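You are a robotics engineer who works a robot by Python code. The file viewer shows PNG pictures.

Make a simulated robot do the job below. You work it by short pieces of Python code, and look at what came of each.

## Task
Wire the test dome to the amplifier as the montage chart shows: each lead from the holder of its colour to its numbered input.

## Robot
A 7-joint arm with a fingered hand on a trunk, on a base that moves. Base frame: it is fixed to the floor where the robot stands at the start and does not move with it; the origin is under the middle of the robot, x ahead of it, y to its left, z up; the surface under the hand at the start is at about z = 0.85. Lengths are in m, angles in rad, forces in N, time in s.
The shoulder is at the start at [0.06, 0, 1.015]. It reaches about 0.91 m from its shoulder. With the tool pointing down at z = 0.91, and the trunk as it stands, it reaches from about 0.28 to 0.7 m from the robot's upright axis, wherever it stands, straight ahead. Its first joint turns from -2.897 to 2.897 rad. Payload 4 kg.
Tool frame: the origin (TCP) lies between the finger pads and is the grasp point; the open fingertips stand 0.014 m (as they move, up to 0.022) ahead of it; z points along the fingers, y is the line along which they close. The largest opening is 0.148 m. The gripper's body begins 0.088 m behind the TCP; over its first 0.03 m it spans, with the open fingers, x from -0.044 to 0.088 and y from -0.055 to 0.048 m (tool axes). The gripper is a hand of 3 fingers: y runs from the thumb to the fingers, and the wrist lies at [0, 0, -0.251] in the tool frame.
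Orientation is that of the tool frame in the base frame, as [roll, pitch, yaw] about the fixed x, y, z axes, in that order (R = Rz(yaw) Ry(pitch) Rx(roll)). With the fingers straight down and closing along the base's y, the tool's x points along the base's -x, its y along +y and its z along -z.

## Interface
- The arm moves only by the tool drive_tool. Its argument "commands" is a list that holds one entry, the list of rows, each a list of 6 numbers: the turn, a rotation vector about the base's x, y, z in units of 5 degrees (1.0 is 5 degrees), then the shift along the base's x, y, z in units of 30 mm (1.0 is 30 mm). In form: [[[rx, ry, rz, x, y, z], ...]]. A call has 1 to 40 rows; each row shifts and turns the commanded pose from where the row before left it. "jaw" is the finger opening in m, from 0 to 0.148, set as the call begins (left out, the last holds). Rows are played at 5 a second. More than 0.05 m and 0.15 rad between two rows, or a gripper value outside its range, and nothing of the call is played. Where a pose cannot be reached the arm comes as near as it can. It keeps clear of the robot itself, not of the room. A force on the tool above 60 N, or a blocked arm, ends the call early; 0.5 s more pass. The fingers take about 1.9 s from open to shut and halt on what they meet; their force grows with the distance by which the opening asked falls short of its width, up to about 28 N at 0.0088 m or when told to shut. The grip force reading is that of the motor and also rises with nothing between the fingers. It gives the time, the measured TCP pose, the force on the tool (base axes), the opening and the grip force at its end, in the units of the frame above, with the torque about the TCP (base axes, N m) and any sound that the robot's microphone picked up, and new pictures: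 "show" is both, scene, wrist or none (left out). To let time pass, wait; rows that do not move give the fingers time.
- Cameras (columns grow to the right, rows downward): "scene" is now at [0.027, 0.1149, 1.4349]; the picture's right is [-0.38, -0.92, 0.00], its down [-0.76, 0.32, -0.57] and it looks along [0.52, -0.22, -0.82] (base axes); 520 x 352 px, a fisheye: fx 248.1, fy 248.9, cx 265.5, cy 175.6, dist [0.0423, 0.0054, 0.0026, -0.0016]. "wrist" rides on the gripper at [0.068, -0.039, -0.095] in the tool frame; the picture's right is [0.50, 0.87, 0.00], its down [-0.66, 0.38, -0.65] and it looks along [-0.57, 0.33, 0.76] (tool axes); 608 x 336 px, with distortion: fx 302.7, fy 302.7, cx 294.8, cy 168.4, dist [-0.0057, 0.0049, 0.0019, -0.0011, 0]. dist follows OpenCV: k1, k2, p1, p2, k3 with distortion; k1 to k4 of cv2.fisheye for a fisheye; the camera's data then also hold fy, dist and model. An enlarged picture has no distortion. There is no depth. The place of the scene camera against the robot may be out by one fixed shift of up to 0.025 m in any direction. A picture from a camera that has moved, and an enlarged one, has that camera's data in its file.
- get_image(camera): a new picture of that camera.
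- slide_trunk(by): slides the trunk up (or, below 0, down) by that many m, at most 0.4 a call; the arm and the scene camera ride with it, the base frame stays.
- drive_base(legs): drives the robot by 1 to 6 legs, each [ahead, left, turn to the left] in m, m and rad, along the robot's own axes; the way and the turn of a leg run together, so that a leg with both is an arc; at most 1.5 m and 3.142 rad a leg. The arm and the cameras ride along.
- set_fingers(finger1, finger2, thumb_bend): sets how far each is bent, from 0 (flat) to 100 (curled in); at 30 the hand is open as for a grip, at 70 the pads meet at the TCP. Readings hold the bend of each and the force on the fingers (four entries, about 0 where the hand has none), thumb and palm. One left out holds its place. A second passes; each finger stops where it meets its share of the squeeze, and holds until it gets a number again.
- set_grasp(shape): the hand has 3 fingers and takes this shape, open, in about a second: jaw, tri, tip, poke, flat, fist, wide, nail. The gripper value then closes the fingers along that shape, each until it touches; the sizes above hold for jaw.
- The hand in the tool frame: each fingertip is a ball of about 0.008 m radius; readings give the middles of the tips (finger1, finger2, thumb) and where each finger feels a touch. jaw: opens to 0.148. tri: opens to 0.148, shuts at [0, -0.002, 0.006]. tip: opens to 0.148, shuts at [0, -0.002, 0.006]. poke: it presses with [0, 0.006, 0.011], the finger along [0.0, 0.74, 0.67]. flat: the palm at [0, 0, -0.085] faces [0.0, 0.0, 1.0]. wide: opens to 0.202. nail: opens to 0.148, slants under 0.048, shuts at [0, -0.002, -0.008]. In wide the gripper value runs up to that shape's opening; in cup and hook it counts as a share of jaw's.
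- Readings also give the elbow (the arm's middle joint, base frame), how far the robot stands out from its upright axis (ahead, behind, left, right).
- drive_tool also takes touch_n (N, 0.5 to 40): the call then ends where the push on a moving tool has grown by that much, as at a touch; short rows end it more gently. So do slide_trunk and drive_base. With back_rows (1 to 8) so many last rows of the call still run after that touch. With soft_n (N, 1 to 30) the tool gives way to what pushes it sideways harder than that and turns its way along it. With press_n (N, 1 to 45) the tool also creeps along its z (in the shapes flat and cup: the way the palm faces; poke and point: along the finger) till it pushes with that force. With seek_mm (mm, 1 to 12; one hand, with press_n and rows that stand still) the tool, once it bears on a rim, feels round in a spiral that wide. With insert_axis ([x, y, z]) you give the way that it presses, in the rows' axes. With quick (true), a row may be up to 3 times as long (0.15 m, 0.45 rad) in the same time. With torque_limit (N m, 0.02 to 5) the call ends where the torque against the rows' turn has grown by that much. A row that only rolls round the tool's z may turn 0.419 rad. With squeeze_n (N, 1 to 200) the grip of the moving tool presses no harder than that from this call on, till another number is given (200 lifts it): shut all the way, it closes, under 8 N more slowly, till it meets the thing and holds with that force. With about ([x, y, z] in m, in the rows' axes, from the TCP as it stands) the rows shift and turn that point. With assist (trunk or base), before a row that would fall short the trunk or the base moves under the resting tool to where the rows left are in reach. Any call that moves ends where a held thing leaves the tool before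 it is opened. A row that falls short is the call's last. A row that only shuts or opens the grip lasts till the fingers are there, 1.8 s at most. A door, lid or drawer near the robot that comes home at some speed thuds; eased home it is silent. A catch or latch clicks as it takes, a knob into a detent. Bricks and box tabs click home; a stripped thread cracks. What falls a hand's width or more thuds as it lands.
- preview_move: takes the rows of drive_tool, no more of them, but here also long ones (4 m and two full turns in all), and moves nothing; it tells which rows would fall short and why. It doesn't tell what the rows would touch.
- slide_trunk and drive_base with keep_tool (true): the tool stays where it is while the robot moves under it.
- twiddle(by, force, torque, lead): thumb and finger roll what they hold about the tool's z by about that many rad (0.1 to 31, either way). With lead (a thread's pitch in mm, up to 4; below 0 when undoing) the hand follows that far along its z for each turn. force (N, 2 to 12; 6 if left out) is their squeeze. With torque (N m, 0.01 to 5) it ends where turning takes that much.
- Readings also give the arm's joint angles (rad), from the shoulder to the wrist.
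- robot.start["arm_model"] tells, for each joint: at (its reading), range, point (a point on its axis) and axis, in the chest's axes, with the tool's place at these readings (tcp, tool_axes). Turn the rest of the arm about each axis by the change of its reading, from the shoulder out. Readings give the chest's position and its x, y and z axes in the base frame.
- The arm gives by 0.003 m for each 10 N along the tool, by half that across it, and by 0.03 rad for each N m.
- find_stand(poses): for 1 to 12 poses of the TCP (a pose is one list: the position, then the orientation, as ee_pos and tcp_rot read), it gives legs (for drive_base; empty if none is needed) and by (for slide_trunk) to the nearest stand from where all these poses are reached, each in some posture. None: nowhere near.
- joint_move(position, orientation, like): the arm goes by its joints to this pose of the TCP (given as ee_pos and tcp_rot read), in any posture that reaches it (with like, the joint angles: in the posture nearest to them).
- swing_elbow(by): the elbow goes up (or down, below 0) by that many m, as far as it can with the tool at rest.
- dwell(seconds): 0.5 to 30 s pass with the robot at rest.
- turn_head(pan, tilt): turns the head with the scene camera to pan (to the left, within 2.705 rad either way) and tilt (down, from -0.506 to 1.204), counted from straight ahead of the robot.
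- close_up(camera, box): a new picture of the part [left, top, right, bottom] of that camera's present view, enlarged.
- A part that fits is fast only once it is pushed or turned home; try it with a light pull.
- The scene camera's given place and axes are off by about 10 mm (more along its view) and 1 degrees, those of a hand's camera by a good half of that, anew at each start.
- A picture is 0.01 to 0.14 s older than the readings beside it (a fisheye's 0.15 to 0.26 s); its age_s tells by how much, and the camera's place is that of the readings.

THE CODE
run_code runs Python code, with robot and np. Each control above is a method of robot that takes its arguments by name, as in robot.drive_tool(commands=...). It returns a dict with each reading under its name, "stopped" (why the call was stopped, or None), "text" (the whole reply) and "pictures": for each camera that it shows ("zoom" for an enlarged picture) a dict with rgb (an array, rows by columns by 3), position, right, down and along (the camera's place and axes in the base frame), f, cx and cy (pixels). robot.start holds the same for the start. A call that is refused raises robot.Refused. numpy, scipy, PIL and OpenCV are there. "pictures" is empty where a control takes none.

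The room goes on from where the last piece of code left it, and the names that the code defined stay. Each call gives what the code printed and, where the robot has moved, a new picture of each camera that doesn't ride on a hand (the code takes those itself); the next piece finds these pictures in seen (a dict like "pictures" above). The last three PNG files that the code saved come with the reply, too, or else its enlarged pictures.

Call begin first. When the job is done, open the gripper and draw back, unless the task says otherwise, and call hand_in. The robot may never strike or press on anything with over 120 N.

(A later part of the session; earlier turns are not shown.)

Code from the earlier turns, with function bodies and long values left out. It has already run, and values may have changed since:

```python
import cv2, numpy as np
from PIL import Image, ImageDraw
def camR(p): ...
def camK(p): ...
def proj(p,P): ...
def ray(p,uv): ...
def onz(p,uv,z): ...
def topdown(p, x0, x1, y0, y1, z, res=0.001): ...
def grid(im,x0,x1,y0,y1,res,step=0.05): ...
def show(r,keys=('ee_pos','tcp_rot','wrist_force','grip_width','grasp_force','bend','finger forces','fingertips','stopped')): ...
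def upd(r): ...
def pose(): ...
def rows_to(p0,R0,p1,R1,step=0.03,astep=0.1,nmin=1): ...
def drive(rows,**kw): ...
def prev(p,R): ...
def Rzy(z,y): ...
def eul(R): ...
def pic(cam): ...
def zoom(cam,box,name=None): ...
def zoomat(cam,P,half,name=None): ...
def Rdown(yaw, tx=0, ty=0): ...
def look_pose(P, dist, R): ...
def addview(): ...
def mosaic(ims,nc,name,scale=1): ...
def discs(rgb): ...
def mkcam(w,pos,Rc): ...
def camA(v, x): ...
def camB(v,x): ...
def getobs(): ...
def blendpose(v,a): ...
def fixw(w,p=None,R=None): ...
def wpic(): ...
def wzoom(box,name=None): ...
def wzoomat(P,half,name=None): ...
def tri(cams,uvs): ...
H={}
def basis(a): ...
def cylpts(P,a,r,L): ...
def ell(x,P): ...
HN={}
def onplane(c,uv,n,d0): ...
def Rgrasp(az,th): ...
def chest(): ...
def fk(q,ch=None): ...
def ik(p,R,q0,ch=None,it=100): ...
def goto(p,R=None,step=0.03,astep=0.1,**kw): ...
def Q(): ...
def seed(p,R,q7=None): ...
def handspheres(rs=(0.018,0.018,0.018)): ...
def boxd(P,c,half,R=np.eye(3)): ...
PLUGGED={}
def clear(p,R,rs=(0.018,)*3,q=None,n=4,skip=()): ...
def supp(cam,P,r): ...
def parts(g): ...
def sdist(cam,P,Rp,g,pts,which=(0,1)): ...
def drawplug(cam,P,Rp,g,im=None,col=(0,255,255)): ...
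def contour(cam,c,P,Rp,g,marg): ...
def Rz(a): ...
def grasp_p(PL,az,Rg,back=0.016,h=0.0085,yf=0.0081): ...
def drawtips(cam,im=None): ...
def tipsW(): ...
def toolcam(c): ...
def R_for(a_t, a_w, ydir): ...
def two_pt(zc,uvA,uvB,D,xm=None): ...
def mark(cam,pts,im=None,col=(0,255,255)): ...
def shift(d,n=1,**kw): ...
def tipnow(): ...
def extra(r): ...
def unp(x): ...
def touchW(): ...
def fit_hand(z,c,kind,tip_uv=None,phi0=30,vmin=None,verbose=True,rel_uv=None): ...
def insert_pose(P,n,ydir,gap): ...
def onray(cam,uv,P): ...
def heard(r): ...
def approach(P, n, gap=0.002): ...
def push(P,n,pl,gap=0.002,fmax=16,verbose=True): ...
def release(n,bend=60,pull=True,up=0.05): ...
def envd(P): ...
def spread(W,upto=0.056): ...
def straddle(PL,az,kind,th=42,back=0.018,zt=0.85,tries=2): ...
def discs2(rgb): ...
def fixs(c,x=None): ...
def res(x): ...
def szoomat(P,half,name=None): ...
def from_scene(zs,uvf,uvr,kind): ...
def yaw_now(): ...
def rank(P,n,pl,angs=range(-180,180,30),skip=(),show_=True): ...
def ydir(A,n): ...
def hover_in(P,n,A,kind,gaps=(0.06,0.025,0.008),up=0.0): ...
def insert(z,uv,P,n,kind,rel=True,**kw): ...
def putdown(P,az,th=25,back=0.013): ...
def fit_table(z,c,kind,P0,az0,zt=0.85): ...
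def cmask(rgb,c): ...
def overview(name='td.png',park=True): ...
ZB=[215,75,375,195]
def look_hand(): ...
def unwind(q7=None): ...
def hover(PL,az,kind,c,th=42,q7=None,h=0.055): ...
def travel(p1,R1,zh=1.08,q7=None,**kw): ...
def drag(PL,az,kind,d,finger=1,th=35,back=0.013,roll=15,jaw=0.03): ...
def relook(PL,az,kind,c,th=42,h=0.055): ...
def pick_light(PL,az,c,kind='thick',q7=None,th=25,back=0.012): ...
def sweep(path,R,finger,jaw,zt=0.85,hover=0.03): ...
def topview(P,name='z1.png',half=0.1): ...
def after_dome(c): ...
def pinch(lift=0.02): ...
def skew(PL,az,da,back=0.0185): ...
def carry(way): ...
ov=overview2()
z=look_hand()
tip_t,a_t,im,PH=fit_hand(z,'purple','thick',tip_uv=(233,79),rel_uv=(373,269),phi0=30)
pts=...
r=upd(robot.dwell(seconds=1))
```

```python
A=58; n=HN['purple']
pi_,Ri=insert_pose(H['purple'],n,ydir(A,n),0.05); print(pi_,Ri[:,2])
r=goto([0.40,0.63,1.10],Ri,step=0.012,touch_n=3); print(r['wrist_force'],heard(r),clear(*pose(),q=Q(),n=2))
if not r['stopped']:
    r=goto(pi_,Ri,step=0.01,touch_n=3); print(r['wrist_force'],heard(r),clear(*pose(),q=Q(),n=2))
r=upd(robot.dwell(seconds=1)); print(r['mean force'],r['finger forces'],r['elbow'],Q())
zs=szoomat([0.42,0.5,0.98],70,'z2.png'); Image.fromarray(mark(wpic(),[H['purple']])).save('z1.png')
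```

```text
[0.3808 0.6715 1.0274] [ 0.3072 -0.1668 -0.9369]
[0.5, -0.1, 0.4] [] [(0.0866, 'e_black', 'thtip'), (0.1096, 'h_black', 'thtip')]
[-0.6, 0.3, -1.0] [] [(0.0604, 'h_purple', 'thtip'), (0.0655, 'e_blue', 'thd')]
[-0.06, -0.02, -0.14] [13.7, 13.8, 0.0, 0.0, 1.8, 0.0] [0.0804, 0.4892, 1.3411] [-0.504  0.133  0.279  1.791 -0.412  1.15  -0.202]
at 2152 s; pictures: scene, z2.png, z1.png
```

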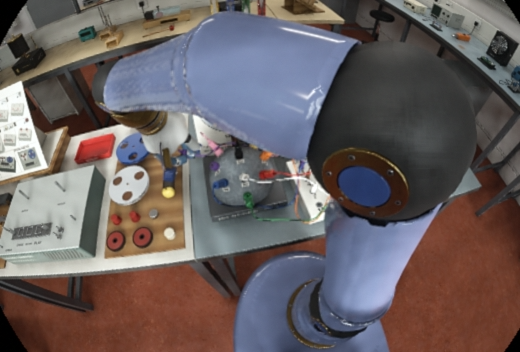

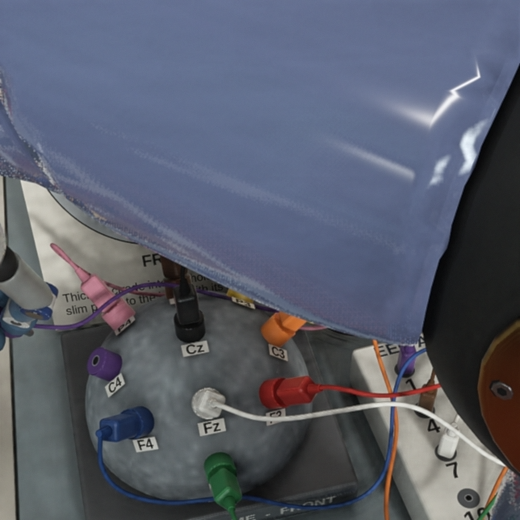

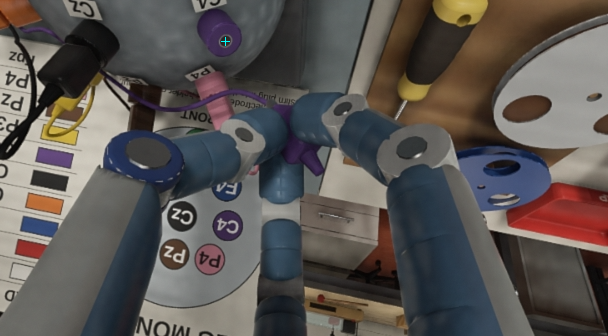

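```python
z=hover_in(H['purple'],HN['purple'],58,'thick',gaps=(0.04,0.025,0.010),up=0)
zs=szoomat([0.39,0.64,0.97],22,'z2.png'); Image.fromarray(z['rgb']).save('z3.png')
```

```text
q [-0.464  0.105  0.251  1.922 -0.415  1.026 -0.215] F [-0.03, -0.02, -0.19] [13.7, 13.7, 0.0, 0.0, 1.7, 0.0]
pred [[227.8309  51.5422]]
at 2155 s; pictures: scene, z1.png, z2.png, z3.png
```

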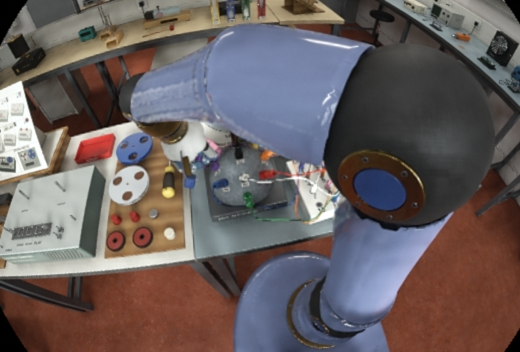

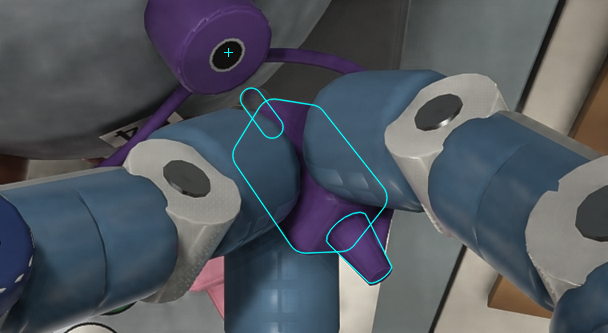

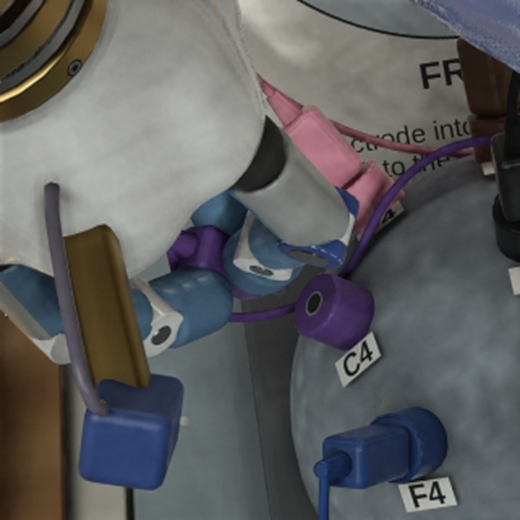

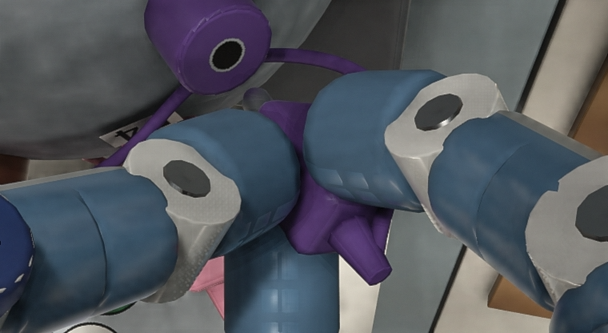

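```python
ok=insert(z,(224,54),H['purple'],HN['purple'],'thick')
print(ok)
```

```text
corr [ 0.0003 -0.0006  0.0005]
-0.5/-1.1:0.1,0.2 1.0/0.5:0.9,0.1 2.5/3.3:1.5,0.5 4.0/3.1:2.1,0.8 5.5/3.4:3.2,0.5 7.0/5.2:4.4,1.7 8.5/6.5:5.7,1.8 10.0/7.3:7.7,1.2 11.5/9.7:5.9,0.9 13.0/11.3:5.9,1.3 ['heard: snap']
F [-0.39  2.93  5.21] fingers [15.0, 14.7, 0.0, 0.1, 2.1, 0.0]
pull [5.0, 2.9, 0.9, -2.1]
after [0.0, -0.2, -0.9] [0.0, 0.0, 0.0, 0.0, 0.0, 0.1] []
True
at 2171 s; pictures: scene, z1.png
```

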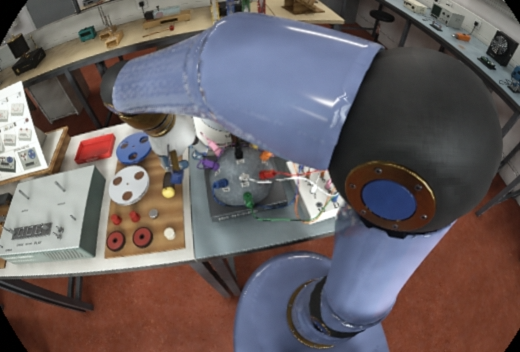

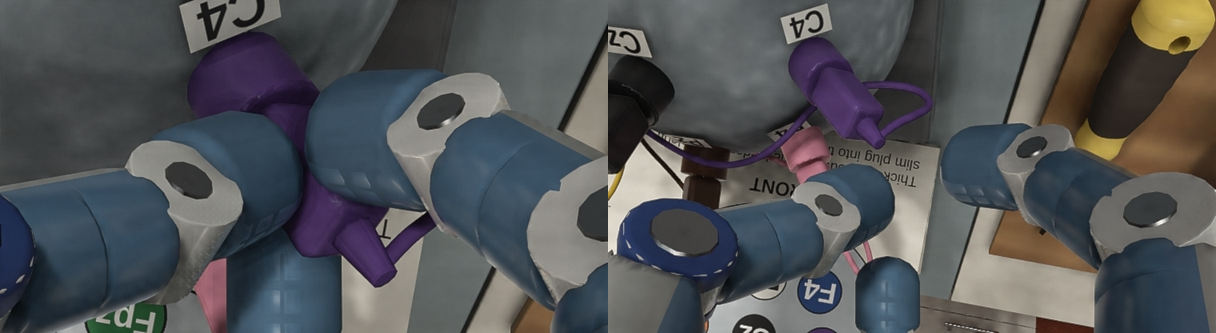

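```python
PLUGGED['e_purple']=(H['purple'],HN['purple'],0.010)
r=shift(np.array([-0.01,0,0.09]),6,touch_n=4); print(r['wrist_force'],heard(r))
travel(np.array([0.33,0.2,1.19]),Rdown(np.radians(-30)),zh=1.17,jaw=0.148)
upd(robot.turn_head(pan=0.0,tilt=0.95)); r=upd(robot.dwell(seconds=5)); print(heard(r))
za=szoomat([0.385,0.556,0.96],42); zb=szoomat([0.33,0.35,0.915],36); zc=szoomat([0.58,0.40,0.99],52)
mosaic([za['rgb'],zb['rgb'],zc['rgb']],3,'z1.png')
```

```text
[0.2, -0.2, -0.1] []
q [ 0.293  0.166 -0.442  1.213  0.07   1.773 -0.195] elbow [0.0947, 0.3991, 1.3357] [(0.2677, 'p_yellow', 'thtip')]
[]
at 2188 s; pictures: scene, z1.png
```

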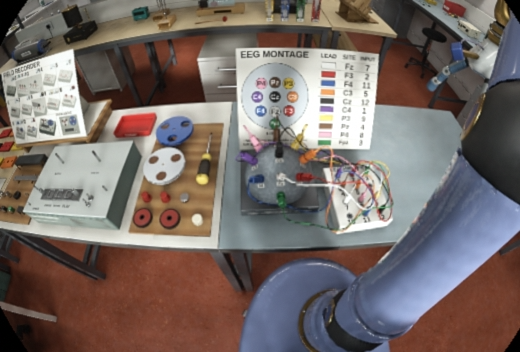

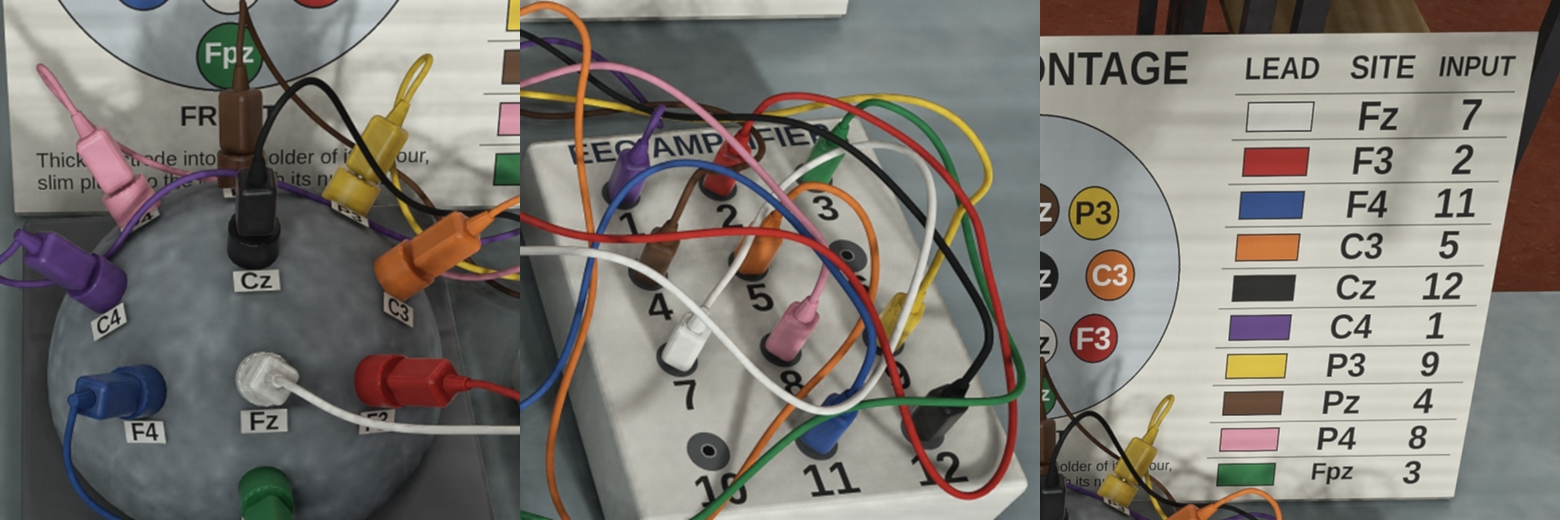

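```python
ims=[]
for P_,yaw,dist,half in (([0.33,0.35,0.91],-100,0.30,95),([0.38,0.556,0.96],-100,0.32,100)):
    R=Rdown(np.radians(yaw)); p=look_pose(P_,dist,R); q,e,_=seed(p,R)
    cl_=clear(p,R,rs=(0.082,)*3,q=q,n=2); print(np.round(p,3),round(e,4),cl_)
    if e>0.003 or cl_[0][0]<0.05: continue
    goto(np.r_[p[:2],max(p[2],1.19)],R); goto(p,R,step=0.015,touch_n=4); upd(robot.dwell(seconds=0.5))
    z=wzoomat(P_,half); ims.append(z['rgb']); goto(np.r_[p[:2],max(p[2],1.19)],R)
for i,im in enumerate(ims):
    Image.fromarray(im).resize((1216,672),Image.LANCZOS).save('z%d.png'%(i+1))
```

```text
[0.44  0.39  1.042] 0.0 [(0.0541, 'e_yellow', 'thtip'), (0.0678, 'e_orange', 'thtip')]
[0.503 0.601 1.107] 0.0 [(0.0643, 'chart', 'f1tip'), (0.0843, 'e_black', 'f2tip')]
goto err [-0.0071 -0.0159  0.0022] 0.014405182151404211 ['out of reach, approached as far as the arm can: row 8 (row 8: joint 6 at its end (1 is at the shoulder); short by 0.019 m and 0.017 rad)']
goto err [ 0.001  -0.0019 -0.0141] 0.004924581963218663 ['out of reach, approached as far as the arm can: row 3 (row 3: joint 6 at its end (1 is at the shoulder); short by 0.013 m and 0.0 rad)']
at 2207 s; pictures: scene, z1.png, z2.png
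```

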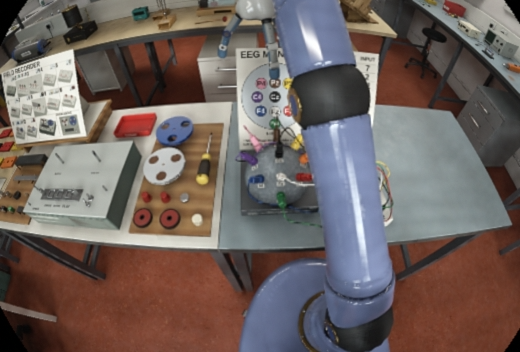

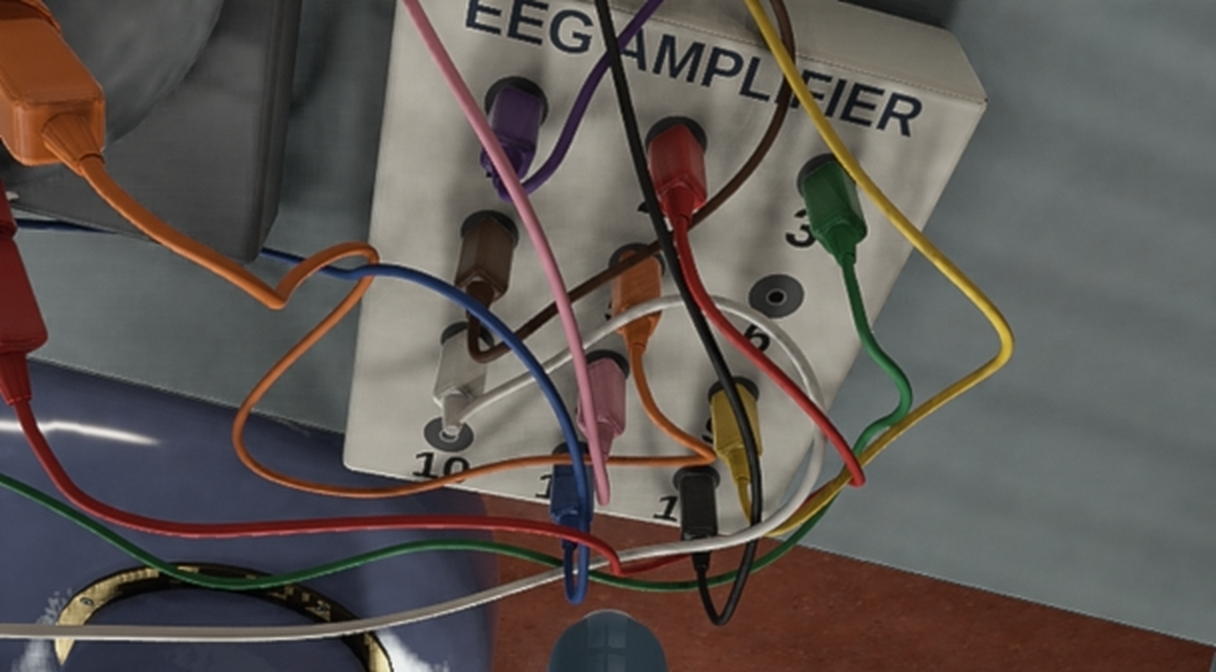

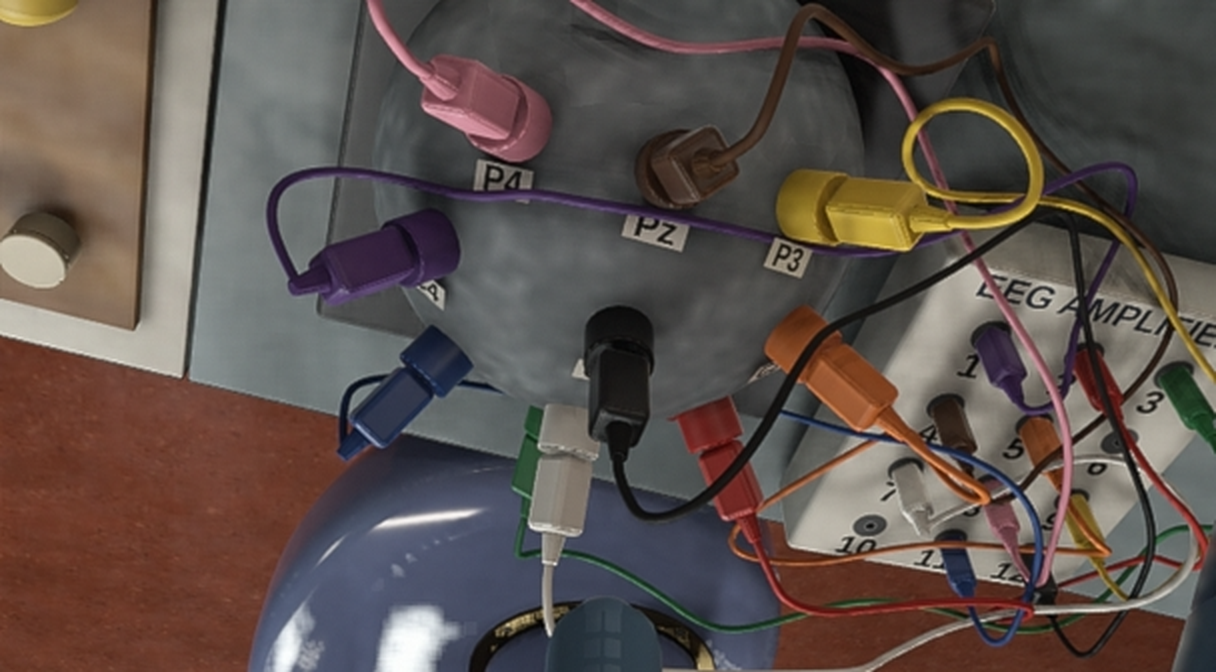

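```python
goto([0.36,0.48,1.21],Rdown(np.radians(-90)))
goto([0.30,0.25,1.21],Rdown(np.radians(-60)))
goto([0.2,0.1,1.2],Rdown(np.radians(-60)),jaw=0.148)
r=upd(robot.dwell(seconds=5)); print(heard(r),r['grip_width'],r['ee_pos'])
za=szoomat([0.37,0.556,0.95],50); zb=szoomat([0.33,0.35,0.915],40)
mosaic([za['rgb'],zb['rgb']],2,'z1.png')
st=robot.start['pictures']; print(list(st))
Image.fromarray(st['scene']['rgb']).save('z2.png')
```

```text
[] 0.1468 [0.1995, 0.0996, 1.2017]
['scene', 'wrist']
at 2218 s; pictures: scene, z1.png, z2.png
```

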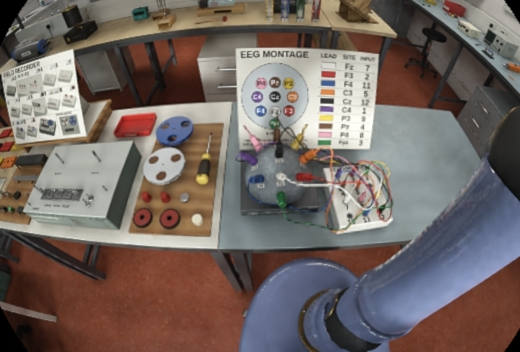

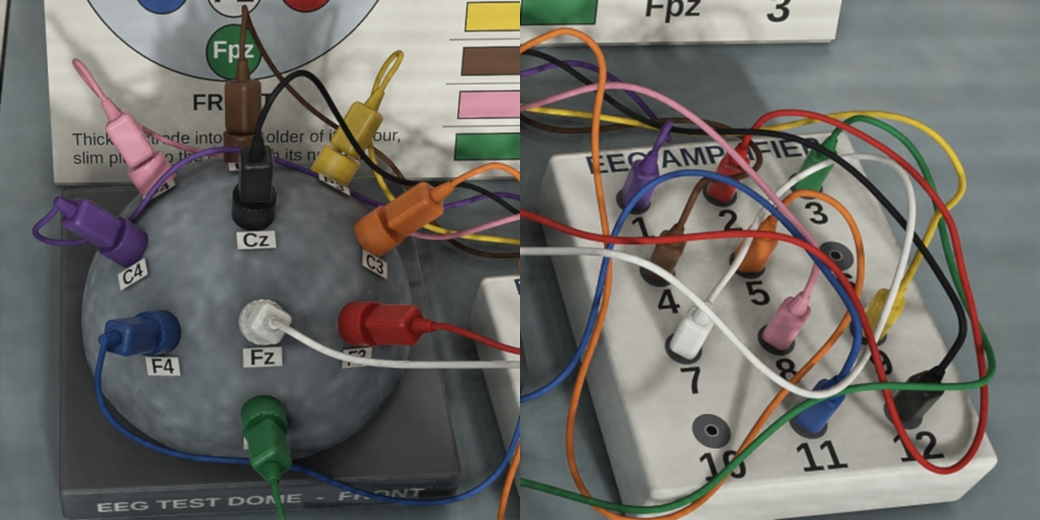

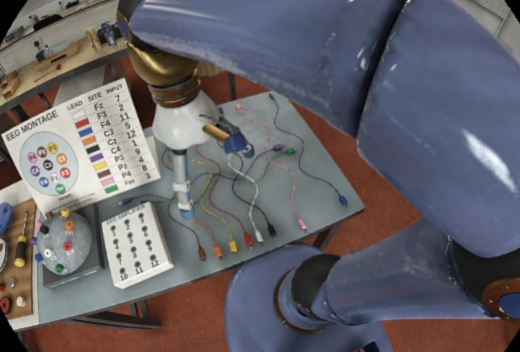

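Request:
hand_in()

```text
Handed in.
```

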